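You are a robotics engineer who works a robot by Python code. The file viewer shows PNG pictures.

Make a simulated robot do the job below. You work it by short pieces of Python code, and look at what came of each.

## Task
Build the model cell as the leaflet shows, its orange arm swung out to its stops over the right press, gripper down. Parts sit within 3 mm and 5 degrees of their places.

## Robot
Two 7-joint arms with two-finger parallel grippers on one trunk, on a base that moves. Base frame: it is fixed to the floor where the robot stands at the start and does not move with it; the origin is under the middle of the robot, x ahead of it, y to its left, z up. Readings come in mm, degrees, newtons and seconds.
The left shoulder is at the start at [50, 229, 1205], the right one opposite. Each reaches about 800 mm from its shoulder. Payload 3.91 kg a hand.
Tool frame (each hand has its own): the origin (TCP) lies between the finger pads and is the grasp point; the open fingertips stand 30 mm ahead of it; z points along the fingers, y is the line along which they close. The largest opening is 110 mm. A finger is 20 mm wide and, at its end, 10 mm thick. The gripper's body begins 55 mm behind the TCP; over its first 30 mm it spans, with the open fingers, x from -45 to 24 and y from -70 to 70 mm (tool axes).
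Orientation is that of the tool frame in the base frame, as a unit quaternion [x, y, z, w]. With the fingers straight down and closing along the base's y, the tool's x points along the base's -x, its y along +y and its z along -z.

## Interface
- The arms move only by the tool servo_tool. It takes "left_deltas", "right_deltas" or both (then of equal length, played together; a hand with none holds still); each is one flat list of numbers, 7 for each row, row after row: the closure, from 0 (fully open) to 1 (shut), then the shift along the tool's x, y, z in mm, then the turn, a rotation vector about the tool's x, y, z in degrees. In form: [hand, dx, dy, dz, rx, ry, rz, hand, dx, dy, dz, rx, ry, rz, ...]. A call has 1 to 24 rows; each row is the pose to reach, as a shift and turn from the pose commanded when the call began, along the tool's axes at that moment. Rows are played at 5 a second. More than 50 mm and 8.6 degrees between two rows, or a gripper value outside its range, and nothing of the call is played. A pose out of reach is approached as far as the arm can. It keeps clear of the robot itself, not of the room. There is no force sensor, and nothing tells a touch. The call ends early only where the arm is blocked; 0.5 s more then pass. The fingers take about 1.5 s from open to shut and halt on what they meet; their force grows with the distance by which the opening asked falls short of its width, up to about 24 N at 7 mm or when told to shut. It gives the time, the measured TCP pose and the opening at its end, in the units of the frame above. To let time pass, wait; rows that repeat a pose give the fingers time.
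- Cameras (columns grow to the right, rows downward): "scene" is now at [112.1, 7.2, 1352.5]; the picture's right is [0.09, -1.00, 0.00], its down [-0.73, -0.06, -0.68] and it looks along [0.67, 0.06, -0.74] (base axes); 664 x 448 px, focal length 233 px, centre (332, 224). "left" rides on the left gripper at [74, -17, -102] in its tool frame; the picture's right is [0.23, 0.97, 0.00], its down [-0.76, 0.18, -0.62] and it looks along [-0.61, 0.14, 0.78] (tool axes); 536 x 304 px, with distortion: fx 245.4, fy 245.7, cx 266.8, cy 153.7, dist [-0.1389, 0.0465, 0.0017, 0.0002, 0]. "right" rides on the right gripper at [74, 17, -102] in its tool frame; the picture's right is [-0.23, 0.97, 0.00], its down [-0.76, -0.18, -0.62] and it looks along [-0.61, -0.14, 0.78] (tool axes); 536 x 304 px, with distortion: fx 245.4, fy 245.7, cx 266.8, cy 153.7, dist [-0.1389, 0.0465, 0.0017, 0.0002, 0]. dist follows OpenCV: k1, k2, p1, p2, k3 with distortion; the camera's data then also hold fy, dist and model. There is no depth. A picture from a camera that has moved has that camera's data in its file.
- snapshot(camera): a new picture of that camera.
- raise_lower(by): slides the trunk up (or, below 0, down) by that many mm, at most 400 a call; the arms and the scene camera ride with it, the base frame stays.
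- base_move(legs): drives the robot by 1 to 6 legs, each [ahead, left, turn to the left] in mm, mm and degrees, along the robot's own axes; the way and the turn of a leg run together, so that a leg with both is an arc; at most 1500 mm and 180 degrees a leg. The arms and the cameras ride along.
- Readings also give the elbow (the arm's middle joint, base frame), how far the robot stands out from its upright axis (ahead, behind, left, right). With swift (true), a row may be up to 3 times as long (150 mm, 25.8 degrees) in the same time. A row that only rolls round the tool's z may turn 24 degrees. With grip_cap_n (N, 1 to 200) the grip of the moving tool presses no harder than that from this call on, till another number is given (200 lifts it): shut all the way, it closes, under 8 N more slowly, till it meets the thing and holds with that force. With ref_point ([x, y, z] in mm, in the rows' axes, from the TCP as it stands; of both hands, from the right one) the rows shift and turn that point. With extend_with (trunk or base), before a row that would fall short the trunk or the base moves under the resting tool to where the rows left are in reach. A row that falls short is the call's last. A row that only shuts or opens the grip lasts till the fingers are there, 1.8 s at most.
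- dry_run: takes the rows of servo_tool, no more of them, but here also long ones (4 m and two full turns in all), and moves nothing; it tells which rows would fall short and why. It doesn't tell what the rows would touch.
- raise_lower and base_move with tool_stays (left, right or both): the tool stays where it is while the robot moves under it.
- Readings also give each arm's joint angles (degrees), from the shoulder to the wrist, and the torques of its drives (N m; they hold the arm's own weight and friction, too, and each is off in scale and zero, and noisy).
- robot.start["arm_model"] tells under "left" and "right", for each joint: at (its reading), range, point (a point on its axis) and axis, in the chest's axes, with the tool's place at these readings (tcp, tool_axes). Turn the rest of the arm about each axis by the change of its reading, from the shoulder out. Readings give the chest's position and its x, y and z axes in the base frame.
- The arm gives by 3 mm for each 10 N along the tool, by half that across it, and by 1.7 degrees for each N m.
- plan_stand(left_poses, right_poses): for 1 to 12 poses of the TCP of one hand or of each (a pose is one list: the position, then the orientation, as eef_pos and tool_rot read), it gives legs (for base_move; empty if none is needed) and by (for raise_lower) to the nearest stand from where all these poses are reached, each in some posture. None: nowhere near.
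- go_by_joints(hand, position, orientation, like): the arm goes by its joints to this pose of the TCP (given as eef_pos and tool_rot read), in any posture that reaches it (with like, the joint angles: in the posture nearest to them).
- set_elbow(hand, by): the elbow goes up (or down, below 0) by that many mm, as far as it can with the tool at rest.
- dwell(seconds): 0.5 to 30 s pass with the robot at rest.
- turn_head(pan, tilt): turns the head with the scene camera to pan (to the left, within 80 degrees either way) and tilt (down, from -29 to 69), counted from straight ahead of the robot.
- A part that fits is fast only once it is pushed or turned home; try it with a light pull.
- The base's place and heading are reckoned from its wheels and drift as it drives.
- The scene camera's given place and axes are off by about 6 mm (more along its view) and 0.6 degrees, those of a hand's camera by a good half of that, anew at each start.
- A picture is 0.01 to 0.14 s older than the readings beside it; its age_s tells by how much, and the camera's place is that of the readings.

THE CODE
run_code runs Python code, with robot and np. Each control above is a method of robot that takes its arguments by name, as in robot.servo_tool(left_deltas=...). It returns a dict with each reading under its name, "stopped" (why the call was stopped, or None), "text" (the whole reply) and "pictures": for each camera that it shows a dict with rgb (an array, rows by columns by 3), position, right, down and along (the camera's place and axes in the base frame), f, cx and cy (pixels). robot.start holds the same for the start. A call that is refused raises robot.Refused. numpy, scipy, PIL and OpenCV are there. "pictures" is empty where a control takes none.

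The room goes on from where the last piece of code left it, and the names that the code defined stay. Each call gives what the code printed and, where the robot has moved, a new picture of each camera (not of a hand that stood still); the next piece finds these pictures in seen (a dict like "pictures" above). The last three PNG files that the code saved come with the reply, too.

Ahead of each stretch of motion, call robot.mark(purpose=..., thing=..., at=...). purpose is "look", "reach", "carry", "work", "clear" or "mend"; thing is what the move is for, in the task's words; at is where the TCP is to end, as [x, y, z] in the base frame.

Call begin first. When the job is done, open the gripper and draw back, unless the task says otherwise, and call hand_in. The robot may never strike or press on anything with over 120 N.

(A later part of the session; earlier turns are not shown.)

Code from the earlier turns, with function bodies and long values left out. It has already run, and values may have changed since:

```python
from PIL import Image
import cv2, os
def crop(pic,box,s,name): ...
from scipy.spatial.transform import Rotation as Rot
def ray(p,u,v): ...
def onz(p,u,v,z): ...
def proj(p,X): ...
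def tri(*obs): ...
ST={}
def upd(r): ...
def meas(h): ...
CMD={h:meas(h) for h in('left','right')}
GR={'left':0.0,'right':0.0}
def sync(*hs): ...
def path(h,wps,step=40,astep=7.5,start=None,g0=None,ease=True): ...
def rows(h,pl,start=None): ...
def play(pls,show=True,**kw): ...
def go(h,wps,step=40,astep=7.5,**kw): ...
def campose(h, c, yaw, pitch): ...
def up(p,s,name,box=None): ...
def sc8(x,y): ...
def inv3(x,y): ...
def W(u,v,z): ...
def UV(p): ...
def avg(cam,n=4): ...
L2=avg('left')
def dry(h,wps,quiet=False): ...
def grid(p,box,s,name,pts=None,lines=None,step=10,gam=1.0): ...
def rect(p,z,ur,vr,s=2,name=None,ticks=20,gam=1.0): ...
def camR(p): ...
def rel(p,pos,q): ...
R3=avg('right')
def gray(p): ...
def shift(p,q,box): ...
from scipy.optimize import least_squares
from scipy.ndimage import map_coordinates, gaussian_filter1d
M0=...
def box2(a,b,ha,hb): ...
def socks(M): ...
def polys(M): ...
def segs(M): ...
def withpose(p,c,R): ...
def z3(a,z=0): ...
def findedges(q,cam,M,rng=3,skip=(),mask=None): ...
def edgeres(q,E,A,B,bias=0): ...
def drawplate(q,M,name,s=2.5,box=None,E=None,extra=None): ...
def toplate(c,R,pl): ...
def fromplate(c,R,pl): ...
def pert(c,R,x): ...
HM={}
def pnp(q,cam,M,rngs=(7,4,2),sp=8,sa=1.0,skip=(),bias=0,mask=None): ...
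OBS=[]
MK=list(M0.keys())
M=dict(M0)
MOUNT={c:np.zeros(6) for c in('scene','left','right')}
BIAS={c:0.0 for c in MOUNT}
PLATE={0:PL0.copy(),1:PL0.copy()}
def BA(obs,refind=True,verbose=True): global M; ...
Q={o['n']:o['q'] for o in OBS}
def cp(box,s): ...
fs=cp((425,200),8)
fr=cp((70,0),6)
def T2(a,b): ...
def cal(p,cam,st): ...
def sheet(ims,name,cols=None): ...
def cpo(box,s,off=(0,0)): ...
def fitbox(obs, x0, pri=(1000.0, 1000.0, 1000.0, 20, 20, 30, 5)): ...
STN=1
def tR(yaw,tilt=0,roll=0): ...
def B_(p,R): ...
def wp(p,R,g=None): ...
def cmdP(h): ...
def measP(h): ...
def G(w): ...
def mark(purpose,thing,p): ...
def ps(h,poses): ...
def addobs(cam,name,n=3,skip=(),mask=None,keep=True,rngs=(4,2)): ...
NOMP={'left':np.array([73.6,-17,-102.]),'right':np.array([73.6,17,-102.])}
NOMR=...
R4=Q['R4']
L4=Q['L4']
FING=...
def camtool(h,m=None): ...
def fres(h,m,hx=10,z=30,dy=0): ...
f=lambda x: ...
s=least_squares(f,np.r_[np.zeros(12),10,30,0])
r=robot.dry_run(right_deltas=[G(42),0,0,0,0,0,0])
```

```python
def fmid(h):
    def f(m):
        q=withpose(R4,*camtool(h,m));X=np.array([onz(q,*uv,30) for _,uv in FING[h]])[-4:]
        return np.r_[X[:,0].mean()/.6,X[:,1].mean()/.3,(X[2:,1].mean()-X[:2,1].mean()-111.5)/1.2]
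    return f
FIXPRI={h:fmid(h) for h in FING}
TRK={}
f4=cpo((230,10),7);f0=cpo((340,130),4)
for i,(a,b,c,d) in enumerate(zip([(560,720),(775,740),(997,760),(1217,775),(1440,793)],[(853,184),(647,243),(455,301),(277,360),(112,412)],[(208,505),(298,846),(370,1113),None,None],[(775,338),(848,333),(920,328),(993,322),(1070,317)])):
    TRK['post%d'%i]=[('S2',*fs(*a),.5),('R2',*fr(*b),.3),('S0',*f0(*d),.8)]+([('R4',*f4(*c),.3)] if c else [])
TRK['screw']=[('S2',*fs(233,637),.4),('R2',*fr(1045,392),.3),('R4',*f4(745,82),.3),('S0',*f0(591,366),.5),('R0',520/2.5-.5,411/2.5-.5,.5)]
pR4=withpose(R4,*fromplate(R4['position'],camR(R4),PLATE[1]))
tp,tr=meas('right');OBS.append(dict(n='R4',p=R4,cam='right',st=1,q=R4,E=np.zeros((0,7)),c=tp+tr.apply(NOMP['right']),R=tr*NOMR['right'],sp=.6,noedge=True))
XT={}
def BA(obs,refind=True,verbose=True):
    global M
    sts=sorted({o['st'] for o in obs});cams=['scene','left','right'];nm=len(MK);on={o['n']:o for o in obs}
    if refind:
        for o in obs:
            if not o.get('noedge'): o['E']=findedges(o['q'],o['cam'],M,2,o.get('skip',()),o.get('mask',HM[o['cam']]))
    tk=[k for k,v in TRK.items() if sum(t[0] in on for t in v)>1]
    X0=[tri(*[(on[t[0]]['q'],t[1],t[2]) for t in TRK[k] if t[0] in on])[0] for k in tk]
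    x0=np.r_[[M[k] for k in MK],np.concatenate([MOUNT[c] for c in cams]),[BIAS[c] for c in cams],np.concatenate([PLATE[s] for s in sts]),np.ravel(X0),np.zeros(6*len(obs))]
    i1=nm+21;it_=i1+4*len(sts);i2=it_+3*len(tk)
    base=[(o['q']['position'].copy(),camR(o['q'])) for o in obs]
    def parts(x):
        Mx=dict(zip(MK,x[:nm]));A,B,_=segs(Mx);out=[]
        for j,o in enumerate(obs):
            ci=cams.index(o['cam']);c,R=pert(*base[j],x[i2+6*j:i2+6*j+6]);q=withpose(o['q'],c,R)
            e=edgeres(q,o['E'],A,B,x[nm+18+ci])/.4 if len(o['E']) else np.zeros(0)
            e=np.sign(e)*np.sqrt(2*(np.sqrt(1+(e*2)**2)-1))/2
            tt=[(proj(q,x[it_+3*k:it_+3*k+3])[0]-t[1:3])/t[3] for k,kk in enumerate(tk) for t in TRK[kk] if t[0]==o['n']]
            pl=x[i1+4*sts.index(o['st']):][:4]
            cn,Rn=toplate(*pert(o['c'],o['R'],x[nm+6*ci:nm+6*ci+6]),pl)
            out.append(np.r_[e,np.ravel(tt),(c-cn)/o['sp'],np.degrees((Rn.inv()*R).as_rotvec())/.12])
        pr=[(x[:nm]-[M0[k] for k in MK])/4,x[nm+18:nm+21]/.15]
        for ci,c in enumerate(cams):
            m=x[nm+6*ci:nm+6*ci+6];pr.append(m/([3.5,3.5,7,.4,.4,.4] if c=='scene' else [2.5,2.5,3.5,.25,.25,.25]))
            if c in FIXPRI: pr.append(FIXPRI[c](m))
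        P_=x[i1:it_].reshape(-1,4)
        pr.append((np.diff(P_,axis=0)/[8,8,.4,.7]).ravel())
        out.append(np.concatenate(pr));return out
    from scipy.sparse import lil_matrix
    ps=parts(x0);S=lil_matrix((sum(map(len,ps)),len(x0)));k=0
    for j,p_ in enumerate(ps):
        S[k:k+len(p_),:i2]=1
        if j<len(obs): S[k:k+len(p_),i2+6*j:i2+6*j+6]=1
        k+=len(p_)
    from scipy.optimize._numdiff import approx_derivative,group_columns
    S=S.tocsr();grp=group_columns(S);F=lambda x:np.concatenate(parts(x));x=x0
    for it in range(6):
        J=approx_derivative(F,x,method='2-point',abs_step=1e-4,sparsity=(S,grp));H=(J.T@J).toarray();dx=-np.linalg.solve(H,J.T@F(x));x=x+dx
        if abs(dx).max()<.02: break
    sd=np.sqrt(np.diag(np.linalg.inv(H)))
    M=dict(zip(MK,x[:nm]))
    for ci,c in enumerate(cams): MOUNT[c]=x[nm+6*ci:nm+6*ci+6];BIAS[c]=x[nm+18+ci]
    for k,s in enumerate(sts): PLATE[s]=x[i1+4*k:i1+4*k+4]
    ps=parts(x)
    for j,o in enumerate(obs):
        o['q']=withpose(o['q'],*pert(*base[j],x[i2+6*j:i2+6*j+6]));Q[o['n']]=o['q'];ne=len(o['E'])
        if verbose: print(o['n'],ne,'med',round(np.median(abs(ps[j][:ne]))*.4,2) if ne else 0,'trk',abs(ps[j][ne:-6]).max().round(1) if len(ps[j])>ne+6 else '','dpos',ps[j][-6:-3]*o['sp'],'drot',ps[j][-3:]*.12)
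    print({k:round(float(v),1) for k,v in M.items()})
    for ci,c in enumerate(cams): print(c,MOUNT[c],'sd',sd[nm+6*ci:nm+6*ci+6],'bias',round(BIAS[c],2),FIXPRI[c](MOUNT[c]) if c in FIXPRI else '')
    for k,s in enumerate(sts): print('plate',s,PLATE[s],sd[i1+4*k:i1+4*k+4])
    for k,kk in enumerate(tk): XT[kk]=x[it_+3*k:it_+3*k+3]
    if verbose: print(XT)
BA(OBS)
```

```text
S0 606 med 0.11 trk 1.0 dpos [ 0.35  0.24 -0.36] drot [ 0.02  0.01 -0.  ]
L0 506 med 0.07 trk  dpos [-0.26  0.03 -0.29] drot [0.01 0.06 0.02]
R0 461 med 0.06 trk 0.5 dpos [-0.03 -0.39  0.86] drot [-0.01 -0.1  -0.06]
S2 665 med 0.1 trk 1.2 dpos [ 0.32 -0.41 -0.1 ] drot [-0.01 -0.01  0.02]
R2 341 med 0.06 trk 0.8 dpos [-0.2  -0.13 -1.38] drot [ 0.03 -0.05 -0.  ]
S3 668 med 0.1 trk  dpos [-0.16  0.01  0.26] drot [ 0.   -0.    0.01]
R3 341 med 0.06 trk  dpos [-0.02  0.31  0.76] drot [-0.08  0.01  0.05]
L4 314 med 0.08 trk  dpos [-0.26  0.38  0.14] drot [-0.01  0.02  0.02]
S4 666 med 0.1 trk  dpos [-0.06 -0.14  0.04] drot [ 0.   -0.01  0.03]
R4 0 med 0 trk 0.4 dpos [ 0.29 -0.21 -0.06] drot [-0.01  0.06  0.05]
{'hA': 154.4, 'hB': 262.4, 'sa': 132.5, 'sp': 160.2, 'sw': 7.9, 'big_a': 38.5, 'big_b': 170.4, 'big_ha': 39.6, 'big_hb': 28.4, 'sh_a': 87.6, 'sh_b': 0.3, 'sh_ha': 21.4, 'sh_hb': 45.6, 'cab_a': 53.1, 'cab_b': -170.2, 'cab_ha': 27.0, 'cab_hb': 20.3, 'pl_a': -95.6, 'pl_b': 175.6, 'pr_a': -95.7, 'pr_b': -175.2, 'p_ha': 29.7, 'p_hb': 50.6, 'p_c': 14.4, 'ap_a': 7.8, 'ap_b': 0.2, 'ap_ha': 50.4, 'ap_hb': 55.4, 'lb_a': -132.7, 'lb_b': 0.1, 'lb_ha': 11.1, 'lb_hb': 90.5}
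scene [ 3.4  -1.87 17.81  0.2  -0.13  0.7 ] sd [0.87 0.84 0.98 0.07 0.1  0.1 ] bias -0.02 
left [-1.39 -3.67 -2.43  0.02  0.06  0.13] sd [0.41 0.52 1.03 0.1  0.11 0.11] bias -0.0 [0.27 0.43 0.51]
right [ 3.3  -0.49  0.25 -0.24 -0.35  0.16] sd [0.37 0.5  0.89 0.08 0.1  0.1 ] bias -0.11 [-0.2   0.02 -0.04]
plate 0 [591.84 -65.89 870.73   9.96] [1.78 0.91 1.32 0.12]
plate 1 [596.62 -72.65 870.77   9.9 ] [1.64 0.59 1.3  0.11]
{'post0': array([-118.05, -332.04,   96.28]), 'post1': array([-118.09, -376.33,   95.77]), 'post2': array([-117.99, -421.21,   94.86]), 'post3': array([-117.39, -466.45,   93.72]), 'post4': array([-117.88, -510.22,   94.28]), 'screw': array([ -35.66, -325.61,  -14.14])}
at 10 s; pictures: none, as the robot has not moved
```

```python
def rectP(q,z,ar,br,s=2,name=None,ticks=20,gam=1.0,lines=None):
    from PIL import ImageDraw
    us=ar[1]-(np.arange(int((ar[1]-ar[0])*s))+.5)/s;vs=br[1]-(np.arange(int((br[1]-br[0])*s))+.5)/s
    V,U=np.meshgrid(vs,us);X=np.c_[U.ravel(),V.ravel(),np.full(U.size,z)]
    uv=proj(q,X).astype(np.float32).reshape(U.shape+(2,))
    a=cv2.remap(q['rgb'],uv[...,0],uv[...,1],cv2.INTER_CUBIC)
    if gam!=1: a=(255*(a/255.)**gam).astype(np.uint8)
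    im=Image.fromarray(a);d=ImageDraw.Draw(im)
    for u in range(int(-(-ar[0]//ticks)*ticks),int(ar[1]),ticks):
        y=(ar[1]-u)*s;d.line([0,y,8,y],fill='red');d.text((10,y-5),str(u),fill='red')
    for v in range(int(-(-br[0]//ticks)*ticks),int(br[1]),ticks):
        x=(br[1]-v)*s;d.line([x,0,x,8],fill='red');d.text((x+2,8),str(v),fill='red')
    for L in lines or []:
        L=np.array(L);L=np.vstack([L,L[:1]]);d.line([((br[1]-b)*s,(ar[1]-a)*s) for a,b in L[:,:2]],fill='lime')
    if name: im.save(name)
    return im
sheet([rectP(Q['R4'],95.5,(-138,-98),(-440,-312),12,ticks=5),rectP(Q['R2'],95.5,(-138,-98),(-530,-312),7,ticks=10)],'a.png',1)
print(measP('right')[0],cmdP('right')[0],measP('right')[1].as_matrix())
```

```text
[-116.28 -337.98  166.93] [-116.17 -336.72  167.25] [[-0.  1. -0.]
 [ 1.  0.  0.]
 [ 0. -0. -1.]]
at 10 s; pictures: a.png
```

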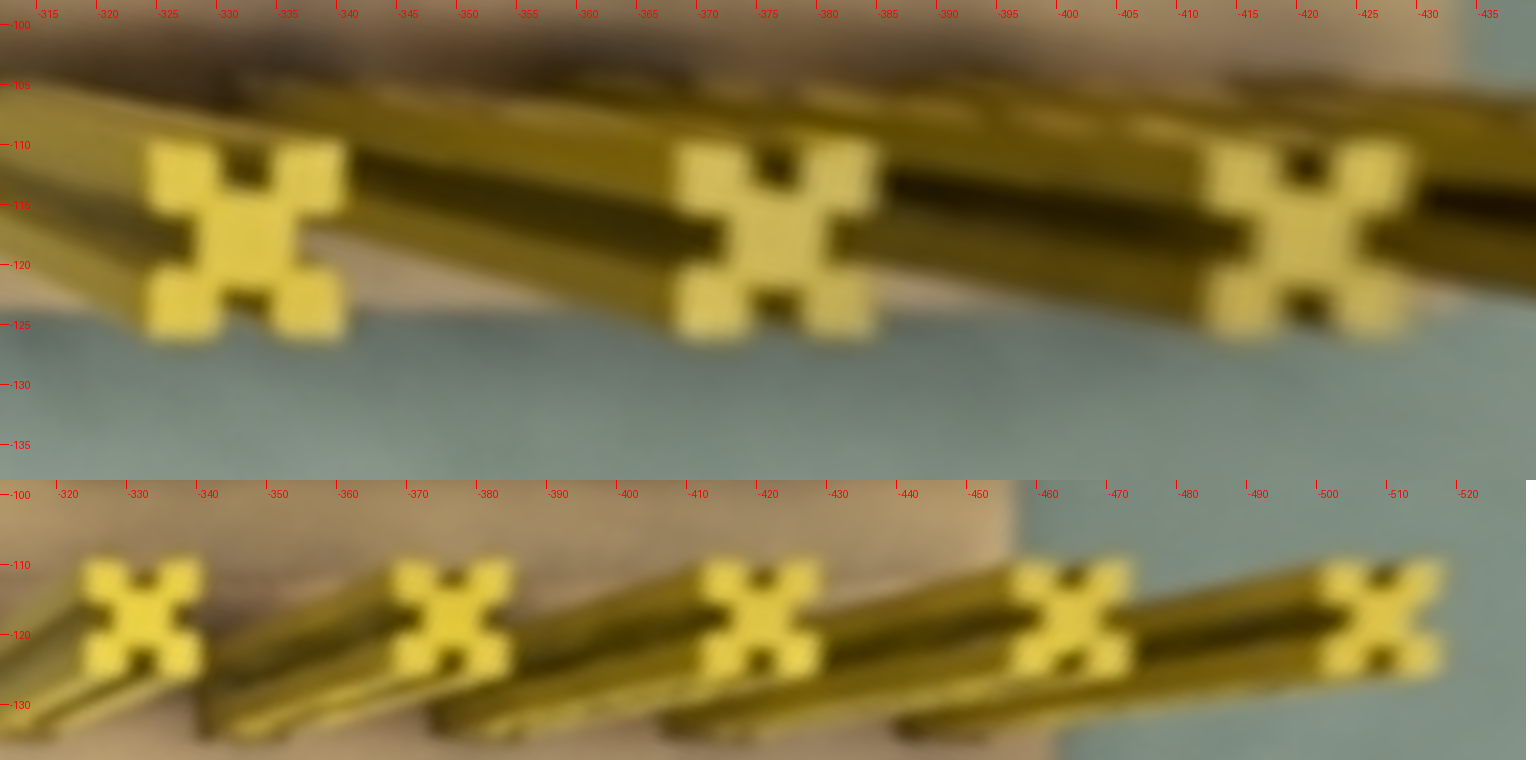

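```python
POSTS=[np.array([-118.0,-332.3-44.3*i,95.5]) for i in range(5)]
def grip(h,g,**kw): return play({h:[(CMD[h][0],CMD[h][1],g)]},**kw)
p=POSTS[0]
mark('reach','fence post',p-[0,0,15])
go('right',[wp(p+[0,0,38],tR(90),G(36)),wp(p-[0,0,15],tR(90),G(36))],step=28)
q5=addobs('right','R5',keep=False)
grip('right',1.0)
q6=addobs('right','R6',keep=False)
print(measP('right')[0])
sheet([grid(q5,(200,0,340,200),5,None),grid(q6,(200,0,340,200),5,None)],'a.png')
```

```text
right at [ 538.  -421.4  949.4] err [ 0.5 -1.1 -1.9] ang 0.35 w 36.3 j [76.7, 68.3, -89.9, 129.7, -101.4, 83.8, -27.5] t 11.6
R5 right edges 0 med None dpos(plate) [0. 0. 0.] drot [0. 0. 0.]
right at [ 537.5 -421.3  952.1] err [-0.  -1.   0.8] ang 0.35 w 15.6 j [76.9, 68.3, -89.8, 129.8, -101.2, 83.9, -27.5] t 12.4
R6 right edges 0 med None dpos(plate) [0. 0. 0.] drot [0. 0. 0.]
[-118.2  -333.28   81.33]
at 12 s; pictures: scene, right, a.png
```

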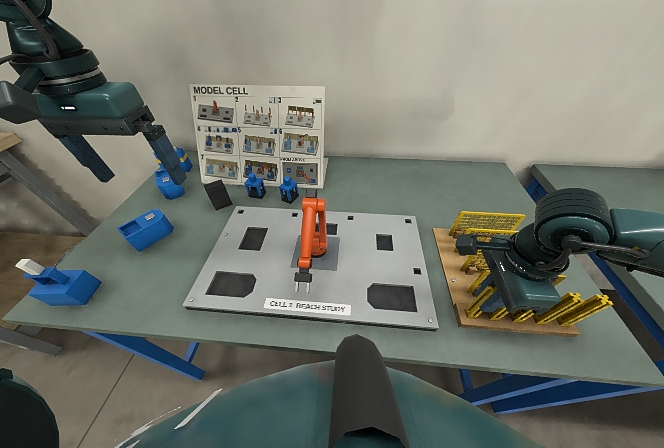

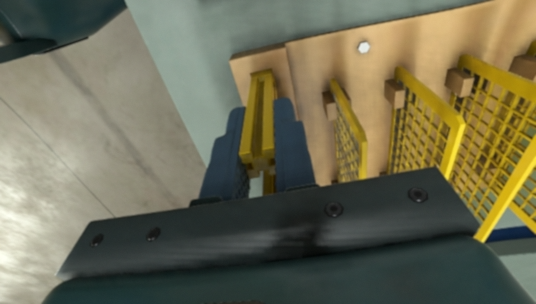

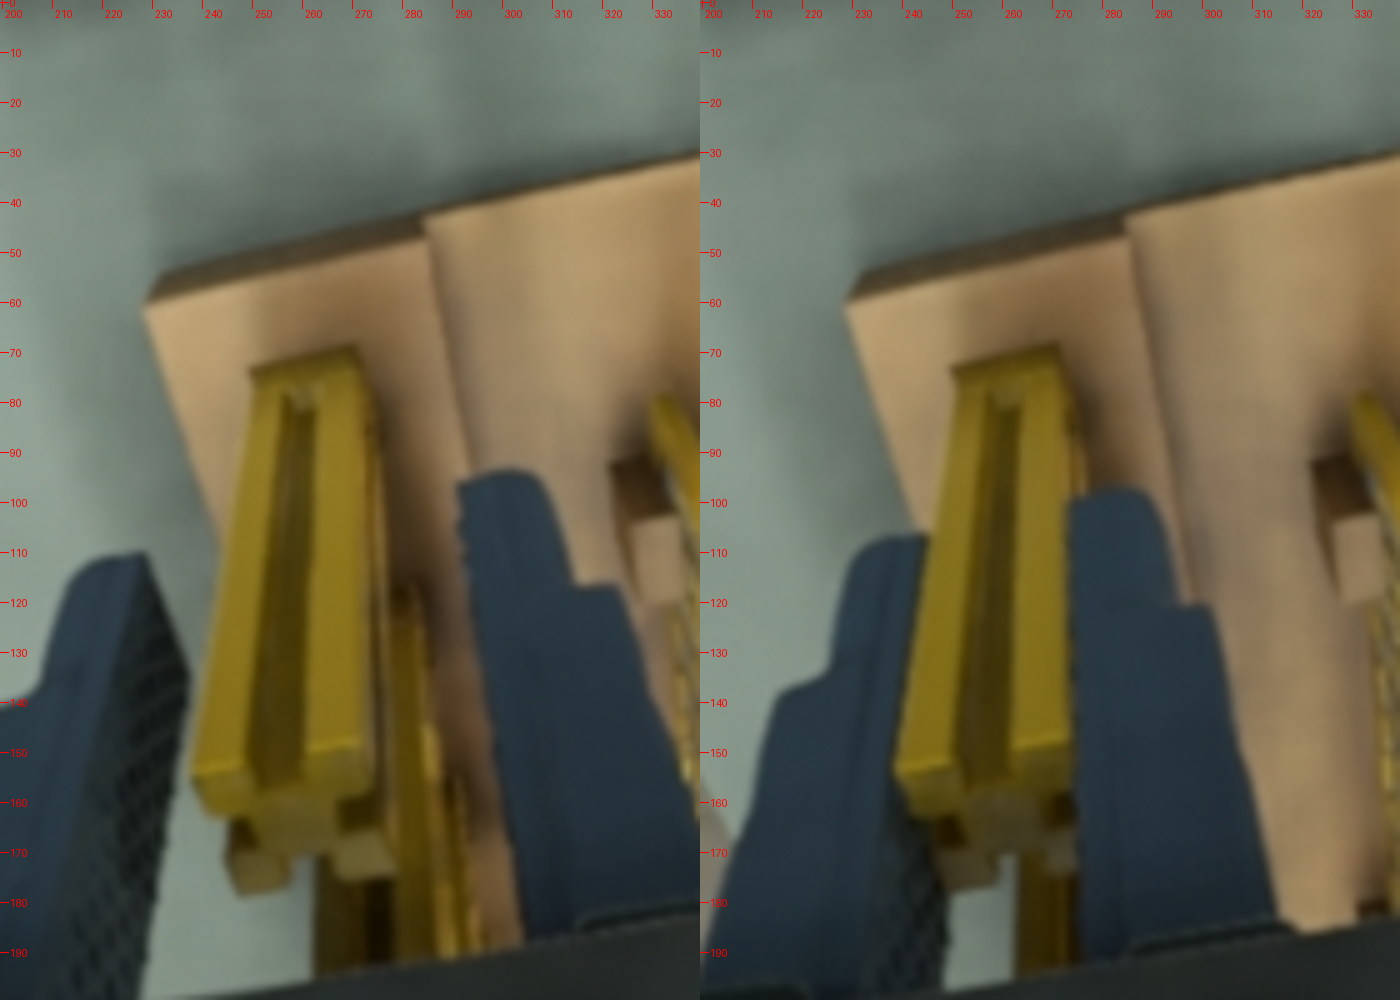

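```python
wps=[wp((-118,-332.3,112),tR(90)),wp((-110,-305,150),tR(88)),wp((100,-235,150),tR(68))]
if dry('right',wps):
    mark('carry','fence post',(100,-235,150))
    pl=path('right',wps[:1],14,ease=False)
    pl+=path('right',wps[1:],42,start=pl[-1][:2])
    play({'right':pl})
    q7=addobs('right','R7');s7=addobs('scene','S7')
    drawplate(q7,M,'a.png',8,(200,20,330,190))
    c=measP('right')[0];u=proj(s7,c)[0].astype(int);grid(s7,(u[0]-50,u[1]-30,u[0]+50,u[1]+70),9,'b.png')
```

```text
every row is in reach
right at [ 736.  -287.6 1020. ] err [ 0.5 -0.6 -0.8] ang 0.26 w 15.6 j [88.6, 28.6, -86.4, 74.0, -91.7, 92.5, -22.0] t 15.2
R7 right edges 200 med 0.16 dpos(plate) [ 5.79  0.57 -1.97] drot [-0.62 -0.49 -0.06]
S7 scene edges 628 med 0.11 dpos(plate) [ 0.05 -0.22  0.07] drot [ 0.   -0.02  0.03]
at 15 s; pictures: scene, right, a.png, b.png
```

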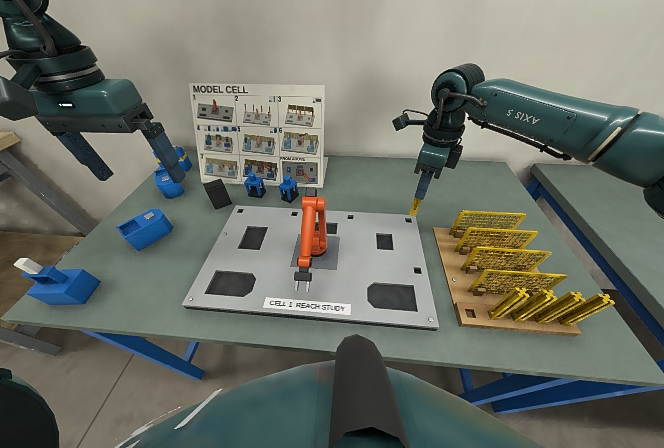

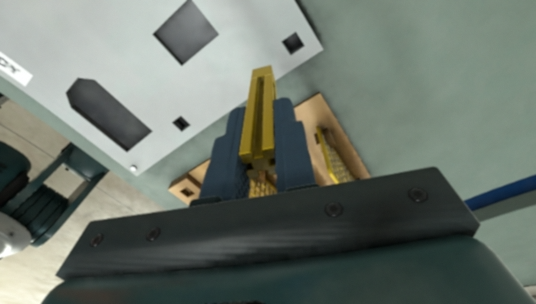

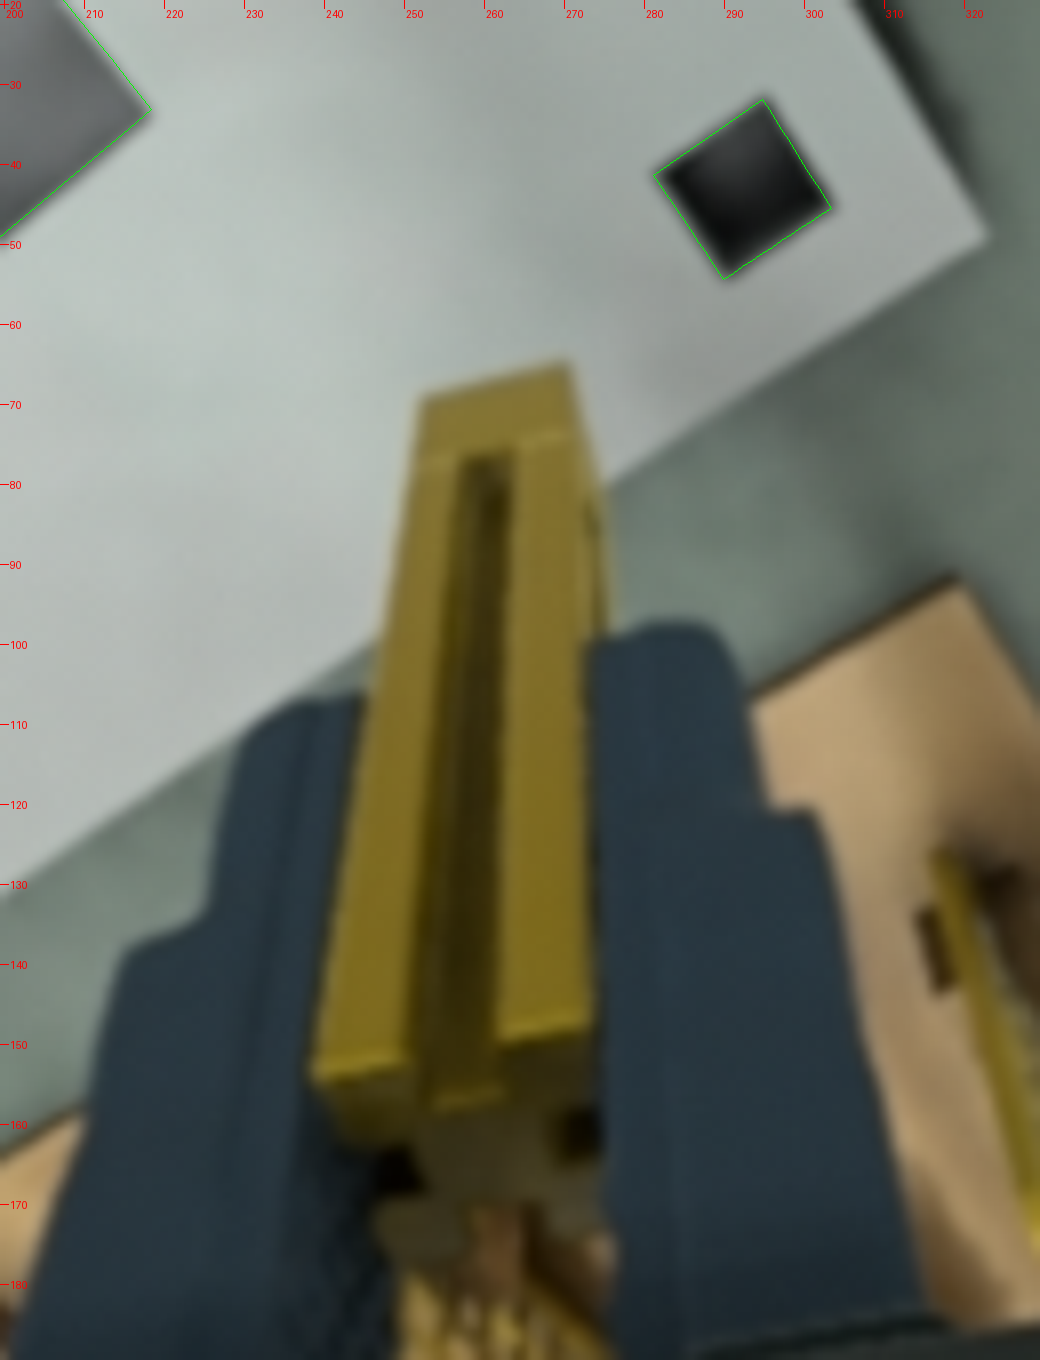

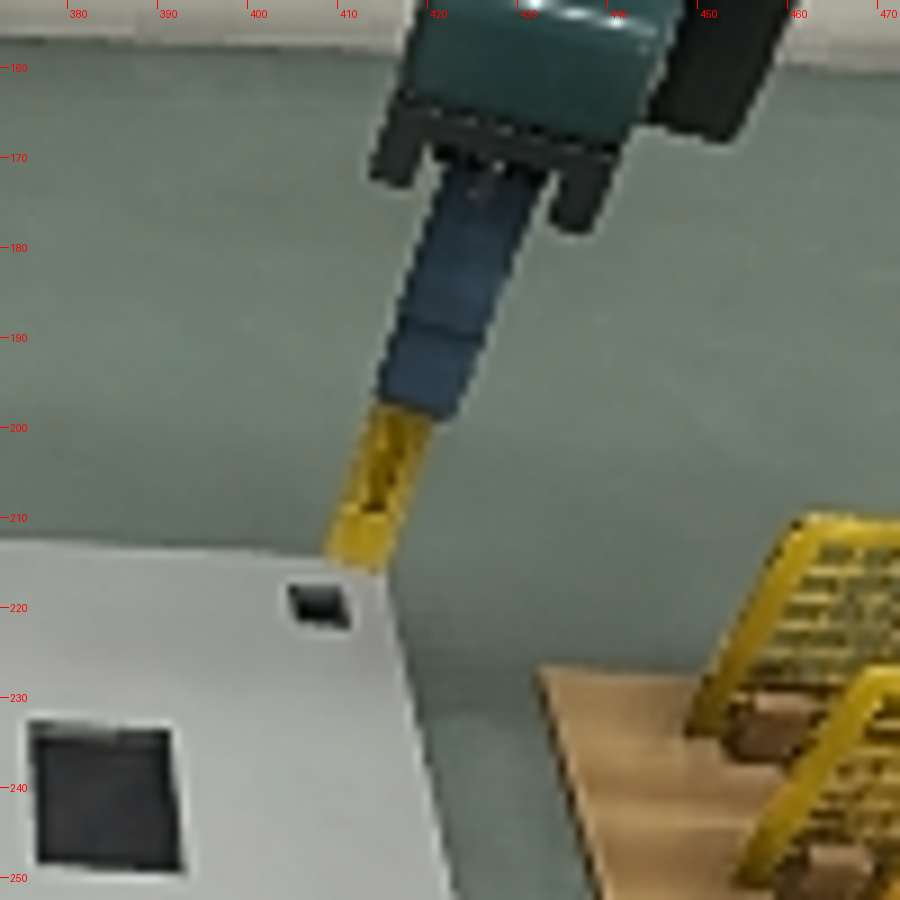

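```python
for o in OBS:
    if o['cam']!='scene' and o['sp']<.8:o['sp']=.8
BA(OBS)
def qtool(q,h): return withpose(q,*camtool(h))
def onplane(q,u,v,ax,val):
    o,d=ray(q,u,v);return o+d*(val-o[ax])/d[ax]
qt=qtool(q7,'right')
for uv in((252,69),(270.6,64.3),(238.3,153),(273.3,147),(251.3,77.5),(271.5,73.3)): print(uv,onplane(qt,*uv,0,8.2))
c,R=Q['R7']['position'],camR(Q['R7']);ct,Rt=camtool('right')
Rtool=R*Rt.inv();ptool=c-Rtool.apply(ct);print('tool in plate',ptool,cmdP('right')[0],measP('right')[0])
print('tip by scene',[onplane(Q['S7'],u,v,0,ptool[0]-7.6+k).round(1) for u,v,k in((408.7,215,-3),(415.2,216.2,3))])
grid(q7,(0,90,150,270),6,'a.png')
```

```text
S0 579 med 0.11 trk 1.0 dpos [ 0.44  0.19 -0.32] drot [ 0.02  0.02 -0.  ]
L0 484 med 0.07 trk  dpos [-0.38  0.06 -0.16] drot [0.01 0.06 0.03]
R0 442 med 0.05 trk 0.4 dpos [-0.   -0.37  0.59] drot [-0.   -0.1  -0.07]
S2 634 med 0.1 trk 1.2 dpos [ 0.28 -0.37 -0.13] drot [-0.01 -0.01  0.02]
R2 322 med 0.07 trk 0.9 dpos [-0.18 -0.04 -1.62] drot [ 0.04 -0.05 -0.03]
S3 636 med 0.1 trk  dpos [-0.2   0.03  0.22] drot [ 0. -0.  0.]
R3 322 med 0.06 trk  dpos [-0.05  0.42  0.49] drot [-0.08  0.01  0.03]
L4 301 med 0.08 trk  dpos [-0.54  0.45  0.17] drot [-0.    0.01  0.01]
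S4 634 med 0.1 trk  dpos [-0.1  -0.07  0.02] drot [ 0.   -0.01  0.02]
R4 0 med 0 trk 0.4 dpos [-0.07 -0.41 -0.16] drot [-0.02  0.01  0.04]
R7 200 med 0.05 trk  dpos [0.74 0.12 0.55] drot [0.01 0.07 0.08]
S7 628 med 0.11 trk  dpos [-0.01 -0.11  0.05] drot [ 0.   -0.01  0.02]
{'hA': 153.3, 'hB': 262.2, 'sa': 131.5, 'sp': 160.1, 'sw': 8.0, 'big_a': 38.0, 'big_b': 170.3, 'big_ha': 40.1, 'big_hb': 28.5, 'sh_a': 87.0, 'sh_b': 0.2, 'sh_ha': 22.0, 'sh_hb': 45.7, 'cab_a': 51.5, 'cab_b': -170.2, 'cab_ha': 26.5, 'cab_hb': 20.5, 'pl_a': -96.7, 'pl_b': 175.4, 'pr_a': -96.8, 'pr_b': -175.0, 'p_ha': 29.6, 'p_hb': 50.7, 'p_c': 14.4, 'ap_a': 6.9, 'ap_b': 0.2, 'ap_ha': 50.5, 'ap_hb': 55.4, 'lb_a': -133.6, 'lb_b': -0.0, 'lb_ha': 11.1, 'lb_hb': 90.4}
scene [ 3.38 -1.64 17.34  0.22 -0.14  0.71] sd [0.86 0.8  0.99 0.06 0.09 0.09] bias -0.05 
left [-1.41 -3.7  -2.87  0.02  0.05  0.14] sd [0.42 0.52 0.99 0.1  0.11 0.11] bias -0.05 [0.4  0.32 0.74]
right [ 3.26 -0.55 -0.51 -0.25 -0.34  0.19] sd [0.36 0.48 0.81 0.07 0.09 0.1 ] bias -0.15 [0.1  0.11 0.35]
plate 0 [592.15 -65.7  871.36   9.94] [0.91 0.85 1.13 0.12]
plate 1 [596.91 -72.55 871.38   9.9 ] [0.67 0.54 1.1  0.1 ]
{'post0': array([-118.81, -331.92,   95.86]), 'post1': array([-118.87, -376.21,   95.45]), 'post2': array([-118.79, -421.04,   94.64]), 'post3': array([-118.21, -466.23,   93.5 ]), 'post4': array([-118.7 , -509.98,   94.06]), 'screw': array([ -36.45, -325.45,  -14.3 ])}
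(252, 69) [ 8.2  -8.38 97.36]
(270.6, 64.3) [ 8.2   7.42 98.25]
(238.3, 153) [  8.2   -8.99 -13.89]
(273.3, 147) [  8.2    7.51 -14.34]
(251.3, 77.5) [ 8.2  -7.89 78.04]
(271.5, 73.3) [ 8.2   7.9  77.11]
tool in plate [ 101.11 -236.17  149.24] [  99.7  -235.06  149.39] [ 100.04 -235.77  148.62]
tip by scene [array([  90.5, -223.4,   58.9]), array([  96.5, -242.1,   50.1])]
at 15 s; pictures: a.png
```

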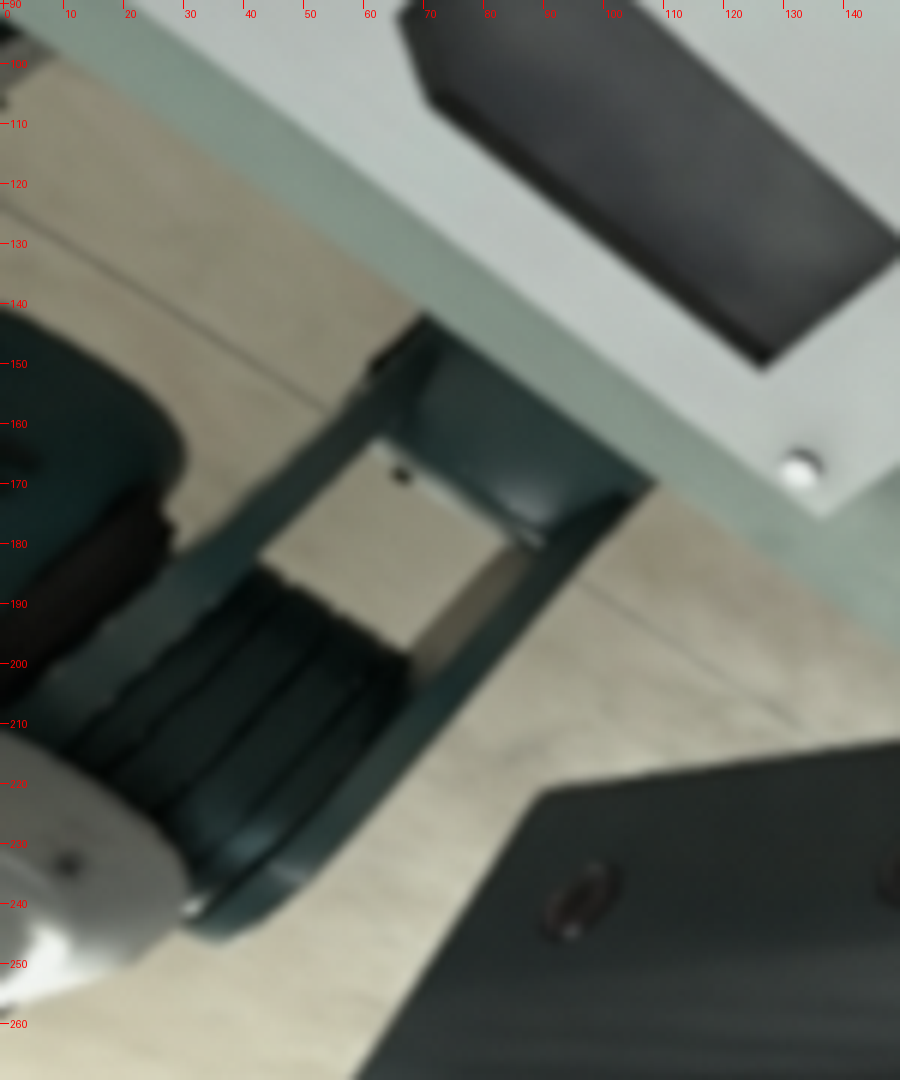

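```python
def basepose():
    x,y,h=ST['robot x, y, heading'];c,R=toplate([x,y,0],Rot.from_euler('z',h,degrees=True),PLATE[STN]);return np.r_[c[:2],R.as_euler('zyx',degrees=True)[0]]
def drive(a,b,hd,**kw):
    global STN
    c=basepose();d=np.array([a,b])-c[:2];dt=hd-c[2];t=np.radians(c[2]+dt/2)
    k=1/np.sinc(dt/360);leg=[k*(d[0]*np.cos(t)+d[1]*np.sin(t)),k*(-d[0]*np.sin(t)+d[1]*np.cos(t)),dt]
    print('from',c,'leg',np.round(leg,1))
    r=upd(robot.base_move(legs=[[float(v) for v in leg]],**kw));sync()
    if r['stopped']: print('STOPPED',r['stopped'])
    PLATE[STN+1]=PLATE[STN].copy();STN+=1;print('now',basepose(),ST['clock']);return r
def register(name,cam='scene',rngs=(7,4,2)):
    # first guess of the plate in a new stand from one picture
    p=avg(cam,2);q0=cal(p,cam,STN);q,E,res,x=pnp(q0,cam,M,rngs,sp=10,sa=1,bias=BIAS[cam])
    cb,Rb=pert(p['position'],camR(p),MOUNT[cam]);Rp=Rb*camR(q).inv();yaw=Rp.as_euler('zyx',degrees=True)[0]
    # anchor at the plate's middle
    o=cb-Rp.apply(q['position']);old=PLATE[STN].copy();PLATE[STN]=np.r_[o[:2],old[2],yaw]
    print('register',len(E),np.median(abs(res)).round(2),'shift',PLATE[STN]-old,'z',o[2])
print(basepose())
mark('carry','fence post',(117,177,150))
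drive(basepose()[0],110,22.5)
upd(robot.turn_head(pan=-33,tilt=45))
register('S8')
s8=addobs('scene','S8');q8=addobs('right','R8');l8=addobs('left','L8')
print(measP('right')[0],measP('right')[1].as_matrix(),ST['right_joint angles'])
```

```text
[-453.29  -80.4     0.7 ]
from [-453.29  -80.4     0.7 ] leg [ 38.5 187.6  21.8]
now [-456.29  111.78   22.  ] 17.8
register 626 0.09 shift [-2.15  4.47  0.   -0.1 ] z 871.4777617343254
S8 scene edges 626 med 0.09 dpos(plate) [0.2  0.09 0.03] drot [-0.02  0.01 -0.01]
R8 right edges 251 med 0.06 dpos(plate) [-1.77 -0.86  0.36] drot [ 0.21 -0.04  0.03]
L8 left edges 25 med 0.09 dpos(plate) [-0.29 -0.17 -0.42] drot [0.1  0.05 0.12]
[118.71 171.78 149.32] [[ 0.01  1.   -0.  ]
 [ 1.   -0.01  0.  ]
 [ 0.   -0.   -1.  ]] [88.6, 28.7, -86.4, 74.2, -91.7, 92.5, -21.9]
at 19 s; pictures: scene, right, left
```

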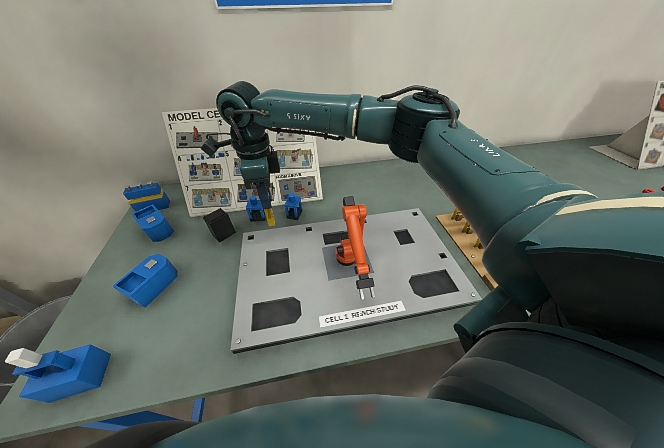

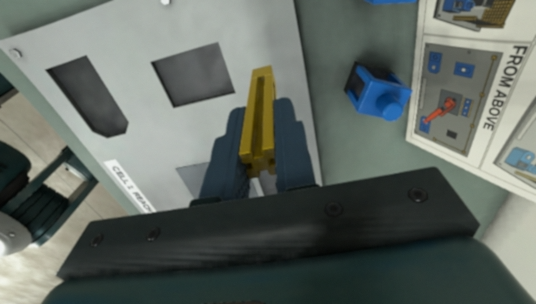

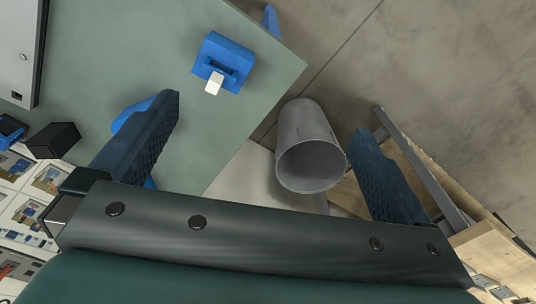

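```python
BA(OBS,verbose=False)
def toolvis(q,h):
    ct,Rt=camtool(h);Rtool=camR(q)*Rt.inv();return q['position']-Rtool.apply(ct),Rtool
SK=[np.array([a,b,0.]) for a,b in socks(M)];print(SK)
wps=[wp(SK[0]+[0,0,122],tR(90)),wp(SK[0]+[0,0,102],tR(90))]
if dry('right',wps):
    mark('carry','fence post',SK[0]+[0,0,81])
    go('right',wps,step=25)
    q9=addobs('right','R9');s9=addobs('scene','S9')
    p,R=toolvis(q9,'right');print('tool',p,'cmd',cmdP('right')[0],'meas',measP('right')[0],'rot',np.degrees((tR(90).inv()*R).as_rotvec()))
    drawplate(q9,M,'a.png',14,(230,45,300,105))
    u=proj(s9,SK[0])[0].astype(int);drawplate(s9,M,'b.png',16,(u[0]-20,u[1]-30,u[0]+20,u[1]+12))
```

```text
{'hA': 153.4, 'hB': 262.4, 'sa': 131.5, 'sp': 160.2, 'sw': 8.0, 'big_a': 37.9, 'big_b': 170.4, 'big_ha': 40.1, 'big_hb': 28.5, 'sh_a': 87.0, 'sh_b': 0.2, 'sh_ha': 22.0, 'sh_hb': 45.7, 'cab_a': 51.5, 'cab_b': -170.3, 'cab_ha': 26.5, 'cab_hb': 20.5, 'pl_a': -96.7, 'pl_b': 175.4, 'pr_a': -96.9, 'pr_b': -175.1, 'p_ha': 29.6, 'p_hb': 50.6, 'p_c': 14.4, 'ap_a': 6.8, 'ap_b': 0.2, 'ap_ha': 50.5, 'ap_hb': 55.4, 'lb_a': -133.8, 'lb_b': 0.0, 'lb_ha': 11.1, 'lb_hb': 90.5}
scene [ 3.02 -1.72 17.46  0.23 -0.11  0.73] sd [0.8  0.76 0.95 0.06 0.08 0.08] bias -0.04 
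left [-1.38 -3.72 -2.73 -0.    0.04  0.16] sd [0.41 0.51 0.96 0.1  0.1  0.11] bias -0.04 [0.31 0.41 0.68]
right [ 3.33 -0.52 -0.41 -0.22 -0.37  0.21] sd [0.35 0.47 0.78 0.06 0.08 0.09] bias -0.13 [0.16 0.13 0.29]
plate 0 [592.59 -65.7  871.03   9.91] [0.83 0.83 1.02 0.12]
plate 1 [597.31 -72.33 871.06   9.87] [0.6  0.51 0.99 0.1 ]
plate 2 [595.88 -67.58 871.08   9.78] [0.75 0.78 1.02 0.12]
[array([131.51, 240.37,   0.  ]), array([131.51,  80.12,   0.  ]), array([131.51, -80.12,   0.  ]), array([ 131.51, -240.37,    0.  ]), array([ -28.73, -240.37,    0.  ])]
every row is in reach
right at [683.8 191.6 971.6] err [-0.9 -0.  -1.5] ang 0.46 w 15.6 j [84.8, 13.5, -88.4, 54.2, -94.3, 87.6, -27.1] t 20.6
R9 right edges 93 med 0.05 dpos(plate) [0.63 1.56 0.95] drot [ 0.06 -0.01  0.05]
S9 scene edges 516 med 0.09 dpos(plate) [ 0.76 -0.02 -0.  ] drot [-0.02 -0.01 -0.  ]
tool [131.37 241.69 101.75] cmd [131.51 240.37 102.  ] meas [130.66 240.48 100.52] rot [ 0.04 -0.09 -0.34]
at 21 s; pictures: scene, right, a.png, b.png
```

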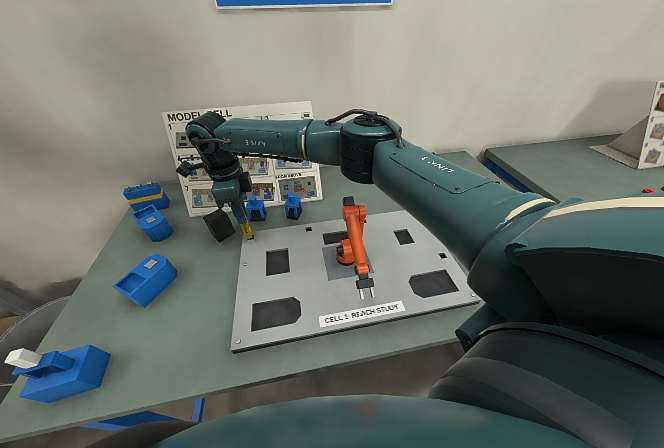

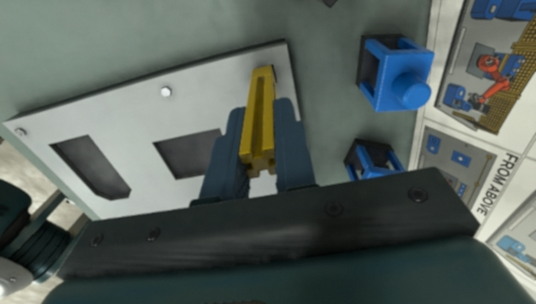

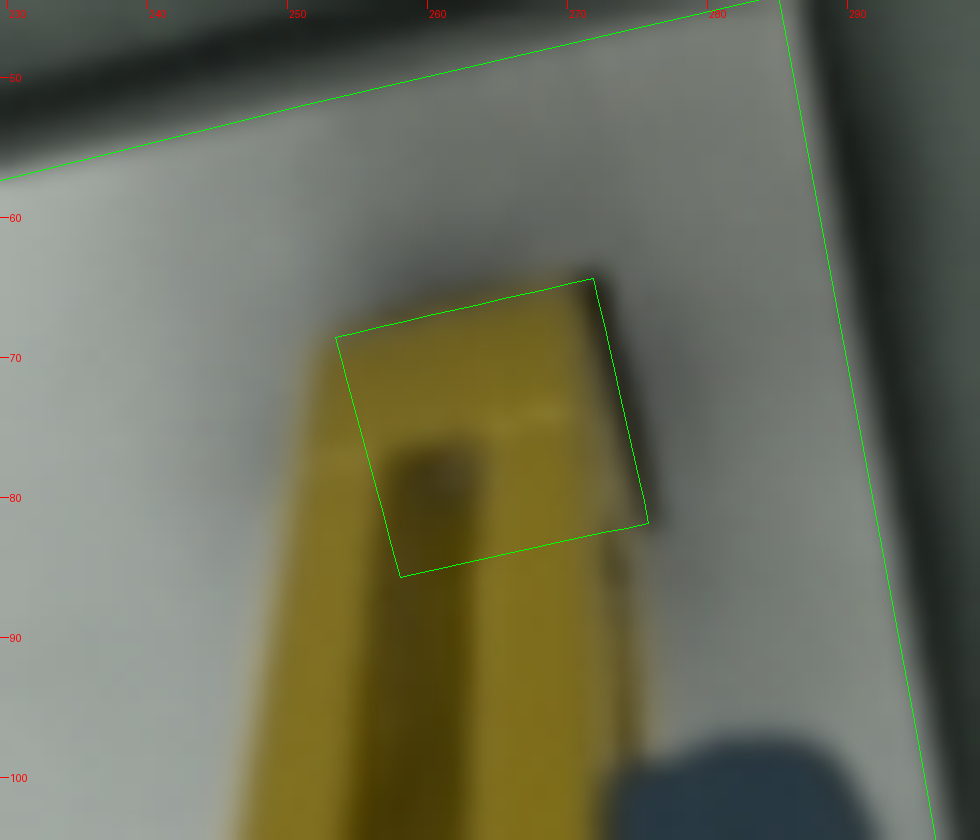

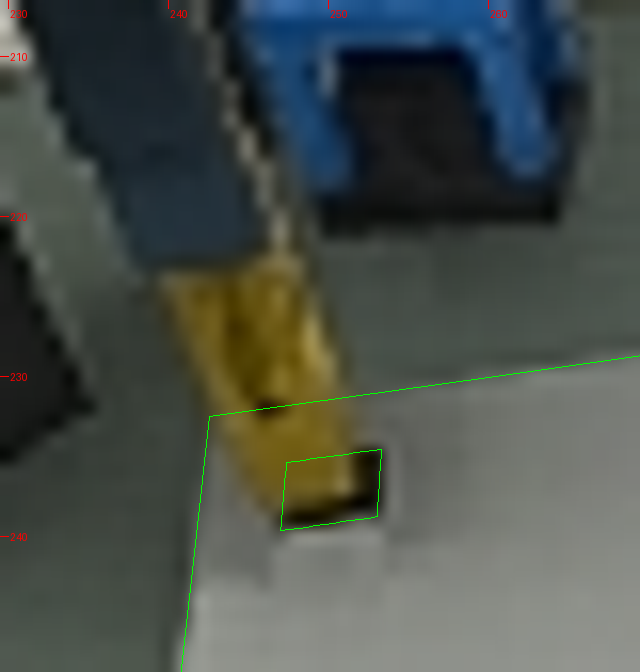

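```python
def chan(q,kind):
    a=q['rgb'].astype(np.float32)
    if kind=='yellow': return (a[...,0]+a[...,1])/2-a[...,2]
    if kind=='blue': return a[...,2]-a[...,0]
    if kind=='dark': return -a.mean(2)
    if kind=='B': return -a[...,2]
    if kind=='gray': return a.mean(2)
def edgepts(q,X0,X1,inside,kind,n=8,rng=3,sig=2.0):
    """subpixel points of the silhouette near the 3D segment X0-X1; 'inside' is a 3D point on the thing"""
    g=chan(q,kind);X=np.linspace(X0,X1,n);u=proj(q,X);tg=u[-1]-u[0];tg/=np.linalg.norm(tg);nn=np.array([tg[1],-tg[0]])
    if nn@(proj(q,inside)[0]-u.mean(0))>0: nn=-nn
    ss=np.arange(-rng-3,rng+3.01,.25);out=[]
    for p0 in u:
        pr=np.mean([map_coordinates(g,(p0+np.outer(ss,nn)+tg*e).T[::-1],order=1,mode='nearest') for e in(-.6,0,.6)],0)
        gr=-gaussian_filter1d(pr,sig,order=1)*4;c=np.where(abs(ss)<=rng)[0];j=c[np.argmax(gr[c])]
        den=gr[j-1]-2*gr[j]+gr[j+1];s=ss[j]+(np.clip(.125*(gr[j-1]-gr[j+1])/den,-.25,.25) if den<0 else 0)
        out.append(np.r_[p0+nn*s,gr[j]])
    return np.array(out)
def postinhand(q,zt=96.5,show=True):
    qt=qtool(q,'right');ins=[0,0,60]
    e=edgepts(qt,[8.4,-5.5,zt],[8.4,4.5,zt],ins,'yellow',rng=4);xf=np.median([onplane(qt,*p[:2],2,zt)[0] for p in e])
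    e=edgepts(qt,[xf,-8.3,zt-15],[xf,-8.3,zt-4],[0,0,zt-10],'yellow',n=4);y1=np.median([onplane(qt,*p[:2],0,xf)[1] for p in e])
    e=edgepts(qt,[xf-2,7.5,zt],[xf-12,7.5,zt],[xf,0,zt-15],'yellow',n=6);y2=np.median([onplane(qt,*p[:2],2,zt)[1] for p in e])
    e=edgepts(qt,[xf,-8.7,35],[xf,-8.7,70],[0,0,50],'yellow');y1b=np.median([onplane(qt,*p[:2],0,xf)[1] for p in e])
    e=edgepts(qt,[xf,-8.7,-10],[xf,-8.7,20],[0,0,0],'yellow');y1c=np.median([onplane(qt,*p[:2],0,xf)[1] for p in e])
    e=edgepts(qt,[xf,7.5,-10],[xf,7.5,20],[xf,0,0],'yellow');y2c=np.median([onplane(qt,*p[:2],0,xf)[1] for p in e])
    e=np.vstack([edgepts(qt,[8.2,y0,-14],[8.2,y0+2,-14],[8,0,20],'gray',n=3,rng=6) for y0 in(-7,3.5)]);ztop=np.median([onplane(qt,*p[:2],0,8.2)[2] for p in e])
    if show: print('foot face x %.2f  y %.2f..%.2f (mid %.2f) | shaft y1 %.2f, top y %.2f..%.2f, top z(at x8.2) %.2f'%(xf,y1,y2,(y1+y2)/2,y1b,y1c,y2c,ztop))
    return xf,(y1+y2)/2
for n in('R7','R8','R9'): postinhand(Q[n])
# scene: foot's lower front edge and its left/right silhouettes
p,R=toolvis(Q['R9'],'right');s9=Q['S9']
e=edgepts(s9,[p[0]-8.3,p[1]-4,5],[p[0]-8.3,p[1]+4,5],[p[0],p[1],40],'yellow',n=4);print([onplane(s9,*k[:2],0,p[0]-8.3)[2].round(1) for k in e])
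e=edgepts(s9,[p[0]+8,p[1]-8,12],[p[0]+8,p[1]-8,50],[p[0],p[1],30],'yellow');print([onplane(s9,*k[:2],0,p[0]+7.5)[1].round(1) for k in e])
e=edgepts(s9,[p[0]-8,p[1]+8,12],[p[0]-8,p[1]+8,50],[p[0],p[1],30],'yellow');print([onplane(s9,*k[:2],0,p[0]-8.3)[1].round(1) for k in e])
p7,R7=toolvis(Q['R7'],'right');s7=Q['S7'];X0,X1=p7+R7.apply([-4,-8.3,96]),p7+R7.apply([4,-8.3,96])
e=edgepts(s7,X0,X1,p7,'yellow',n=4);st=withpose(s7,R7.inv().apply(s7['position']-p7),R7.inv()*camR(s7));print([onplane(st,*k[:2],1,-8.3)[2].round(1) for k in e])
```

```text
foot face x 8.27  y -8.14..7.33 (mid -0.41) | shaft y1 -8.30, top y -8.93..7.72, top z(at x8.2) -14.88
foot face x 8.25  y -8.28..7.31 (mid -0.49) | shaft y1 -8.38, top y -8.96..7.75, top z(at x8.2) -14.85
foot face x 8.64  y -8.22..6.83 (mid -0.70) | shaft y1 -8.28, top y -8.77..7.80, top z(at x8.2) -14.82
[np.float64(6.2), np.float64(5.4), np.float64(5.4), np.float64(6.1)]
[np.float64(236.0), np.float64(235.3), np.float64(234.7), np.float64(234.7), np.float64(234.7), np.float64(235.1), np.float64(234.6), np.float64(233.1)]
[np.float64(249.8), np.float64(250.3), np.float64(250.7), np.float64(250.8), np.float64(250.8), np.float64(250.8), np.float64(250.8), np.float64(250.6)]
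[np.float64(93.2), np.float64(93.6), np.float64(93.9), np.float64(93.8)]
at 21 s; pictures: none, as the robot has not moved
```

```python
def nudge(h,ds,g=None,**kw):
    """rows given as plate-frame offsets from the commanded pose"""
    p,R=cmdP(h);g=GR[h] if g is None else g
    return play({h:[B_(p+np.array(d,float),R)+(g,) for d in ds]},**kw)
def look(h,name,keep=False,**kw):
    q=addobs(h,name,keep=keep,**kw);p,R=toolvis(q,h);pc,Rc=cmdP(h)
    print('  tool',p,'vis-cmd',p-pc,'meas-cmd',measP(h)[0]-pc,'rot',np.degrees((Rc.inv()*R).as_rotvec()));return q,p,R
nudge('right',[(.6,-2.1,-4.2)])
q,p,R=look('right','R10');s=addobs('scene','S10',keep=False)
print('foot',p+R.apply([.95,-.45,95.3]))
u=proj(s,SK[0])[0].astype(int)
sheet([drawplate(q,M,None,14,(240,50,290,95)),drawplate(s,M,None,15,(u[0]-20,u[1]-30,u[0]+20,u[1]+12))],'a.png')
```

```text
right at [685.5 189.2 967.6] err [-0.1 -0.5 -1.3] ang 0.46 w 15.6 j [84.4, 13.8, -88.5, 54.5, -94.5, 87.2, -27.1] t 21.3
R10 right edges 92 med 0.05 dpos(plate) [0.22 1.11 1.16] drot [0.04 0.03 0.09]
  tool [131.86 239.02  98.05] vis-cmd [-0.25  0.75  0.25] meas-cmd [-0.18 -0.45 -1.28] rot [ 0.03 -0.12 -0.29]
S10 scene edges 515 med 0.1 dpos(plate) [0.78 0.01 0.02] drot [-0.02 -0.01 -0.01]
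foot [131.36 239.77   2.75]
at 21 s; pictures: scene, right, a.png
```

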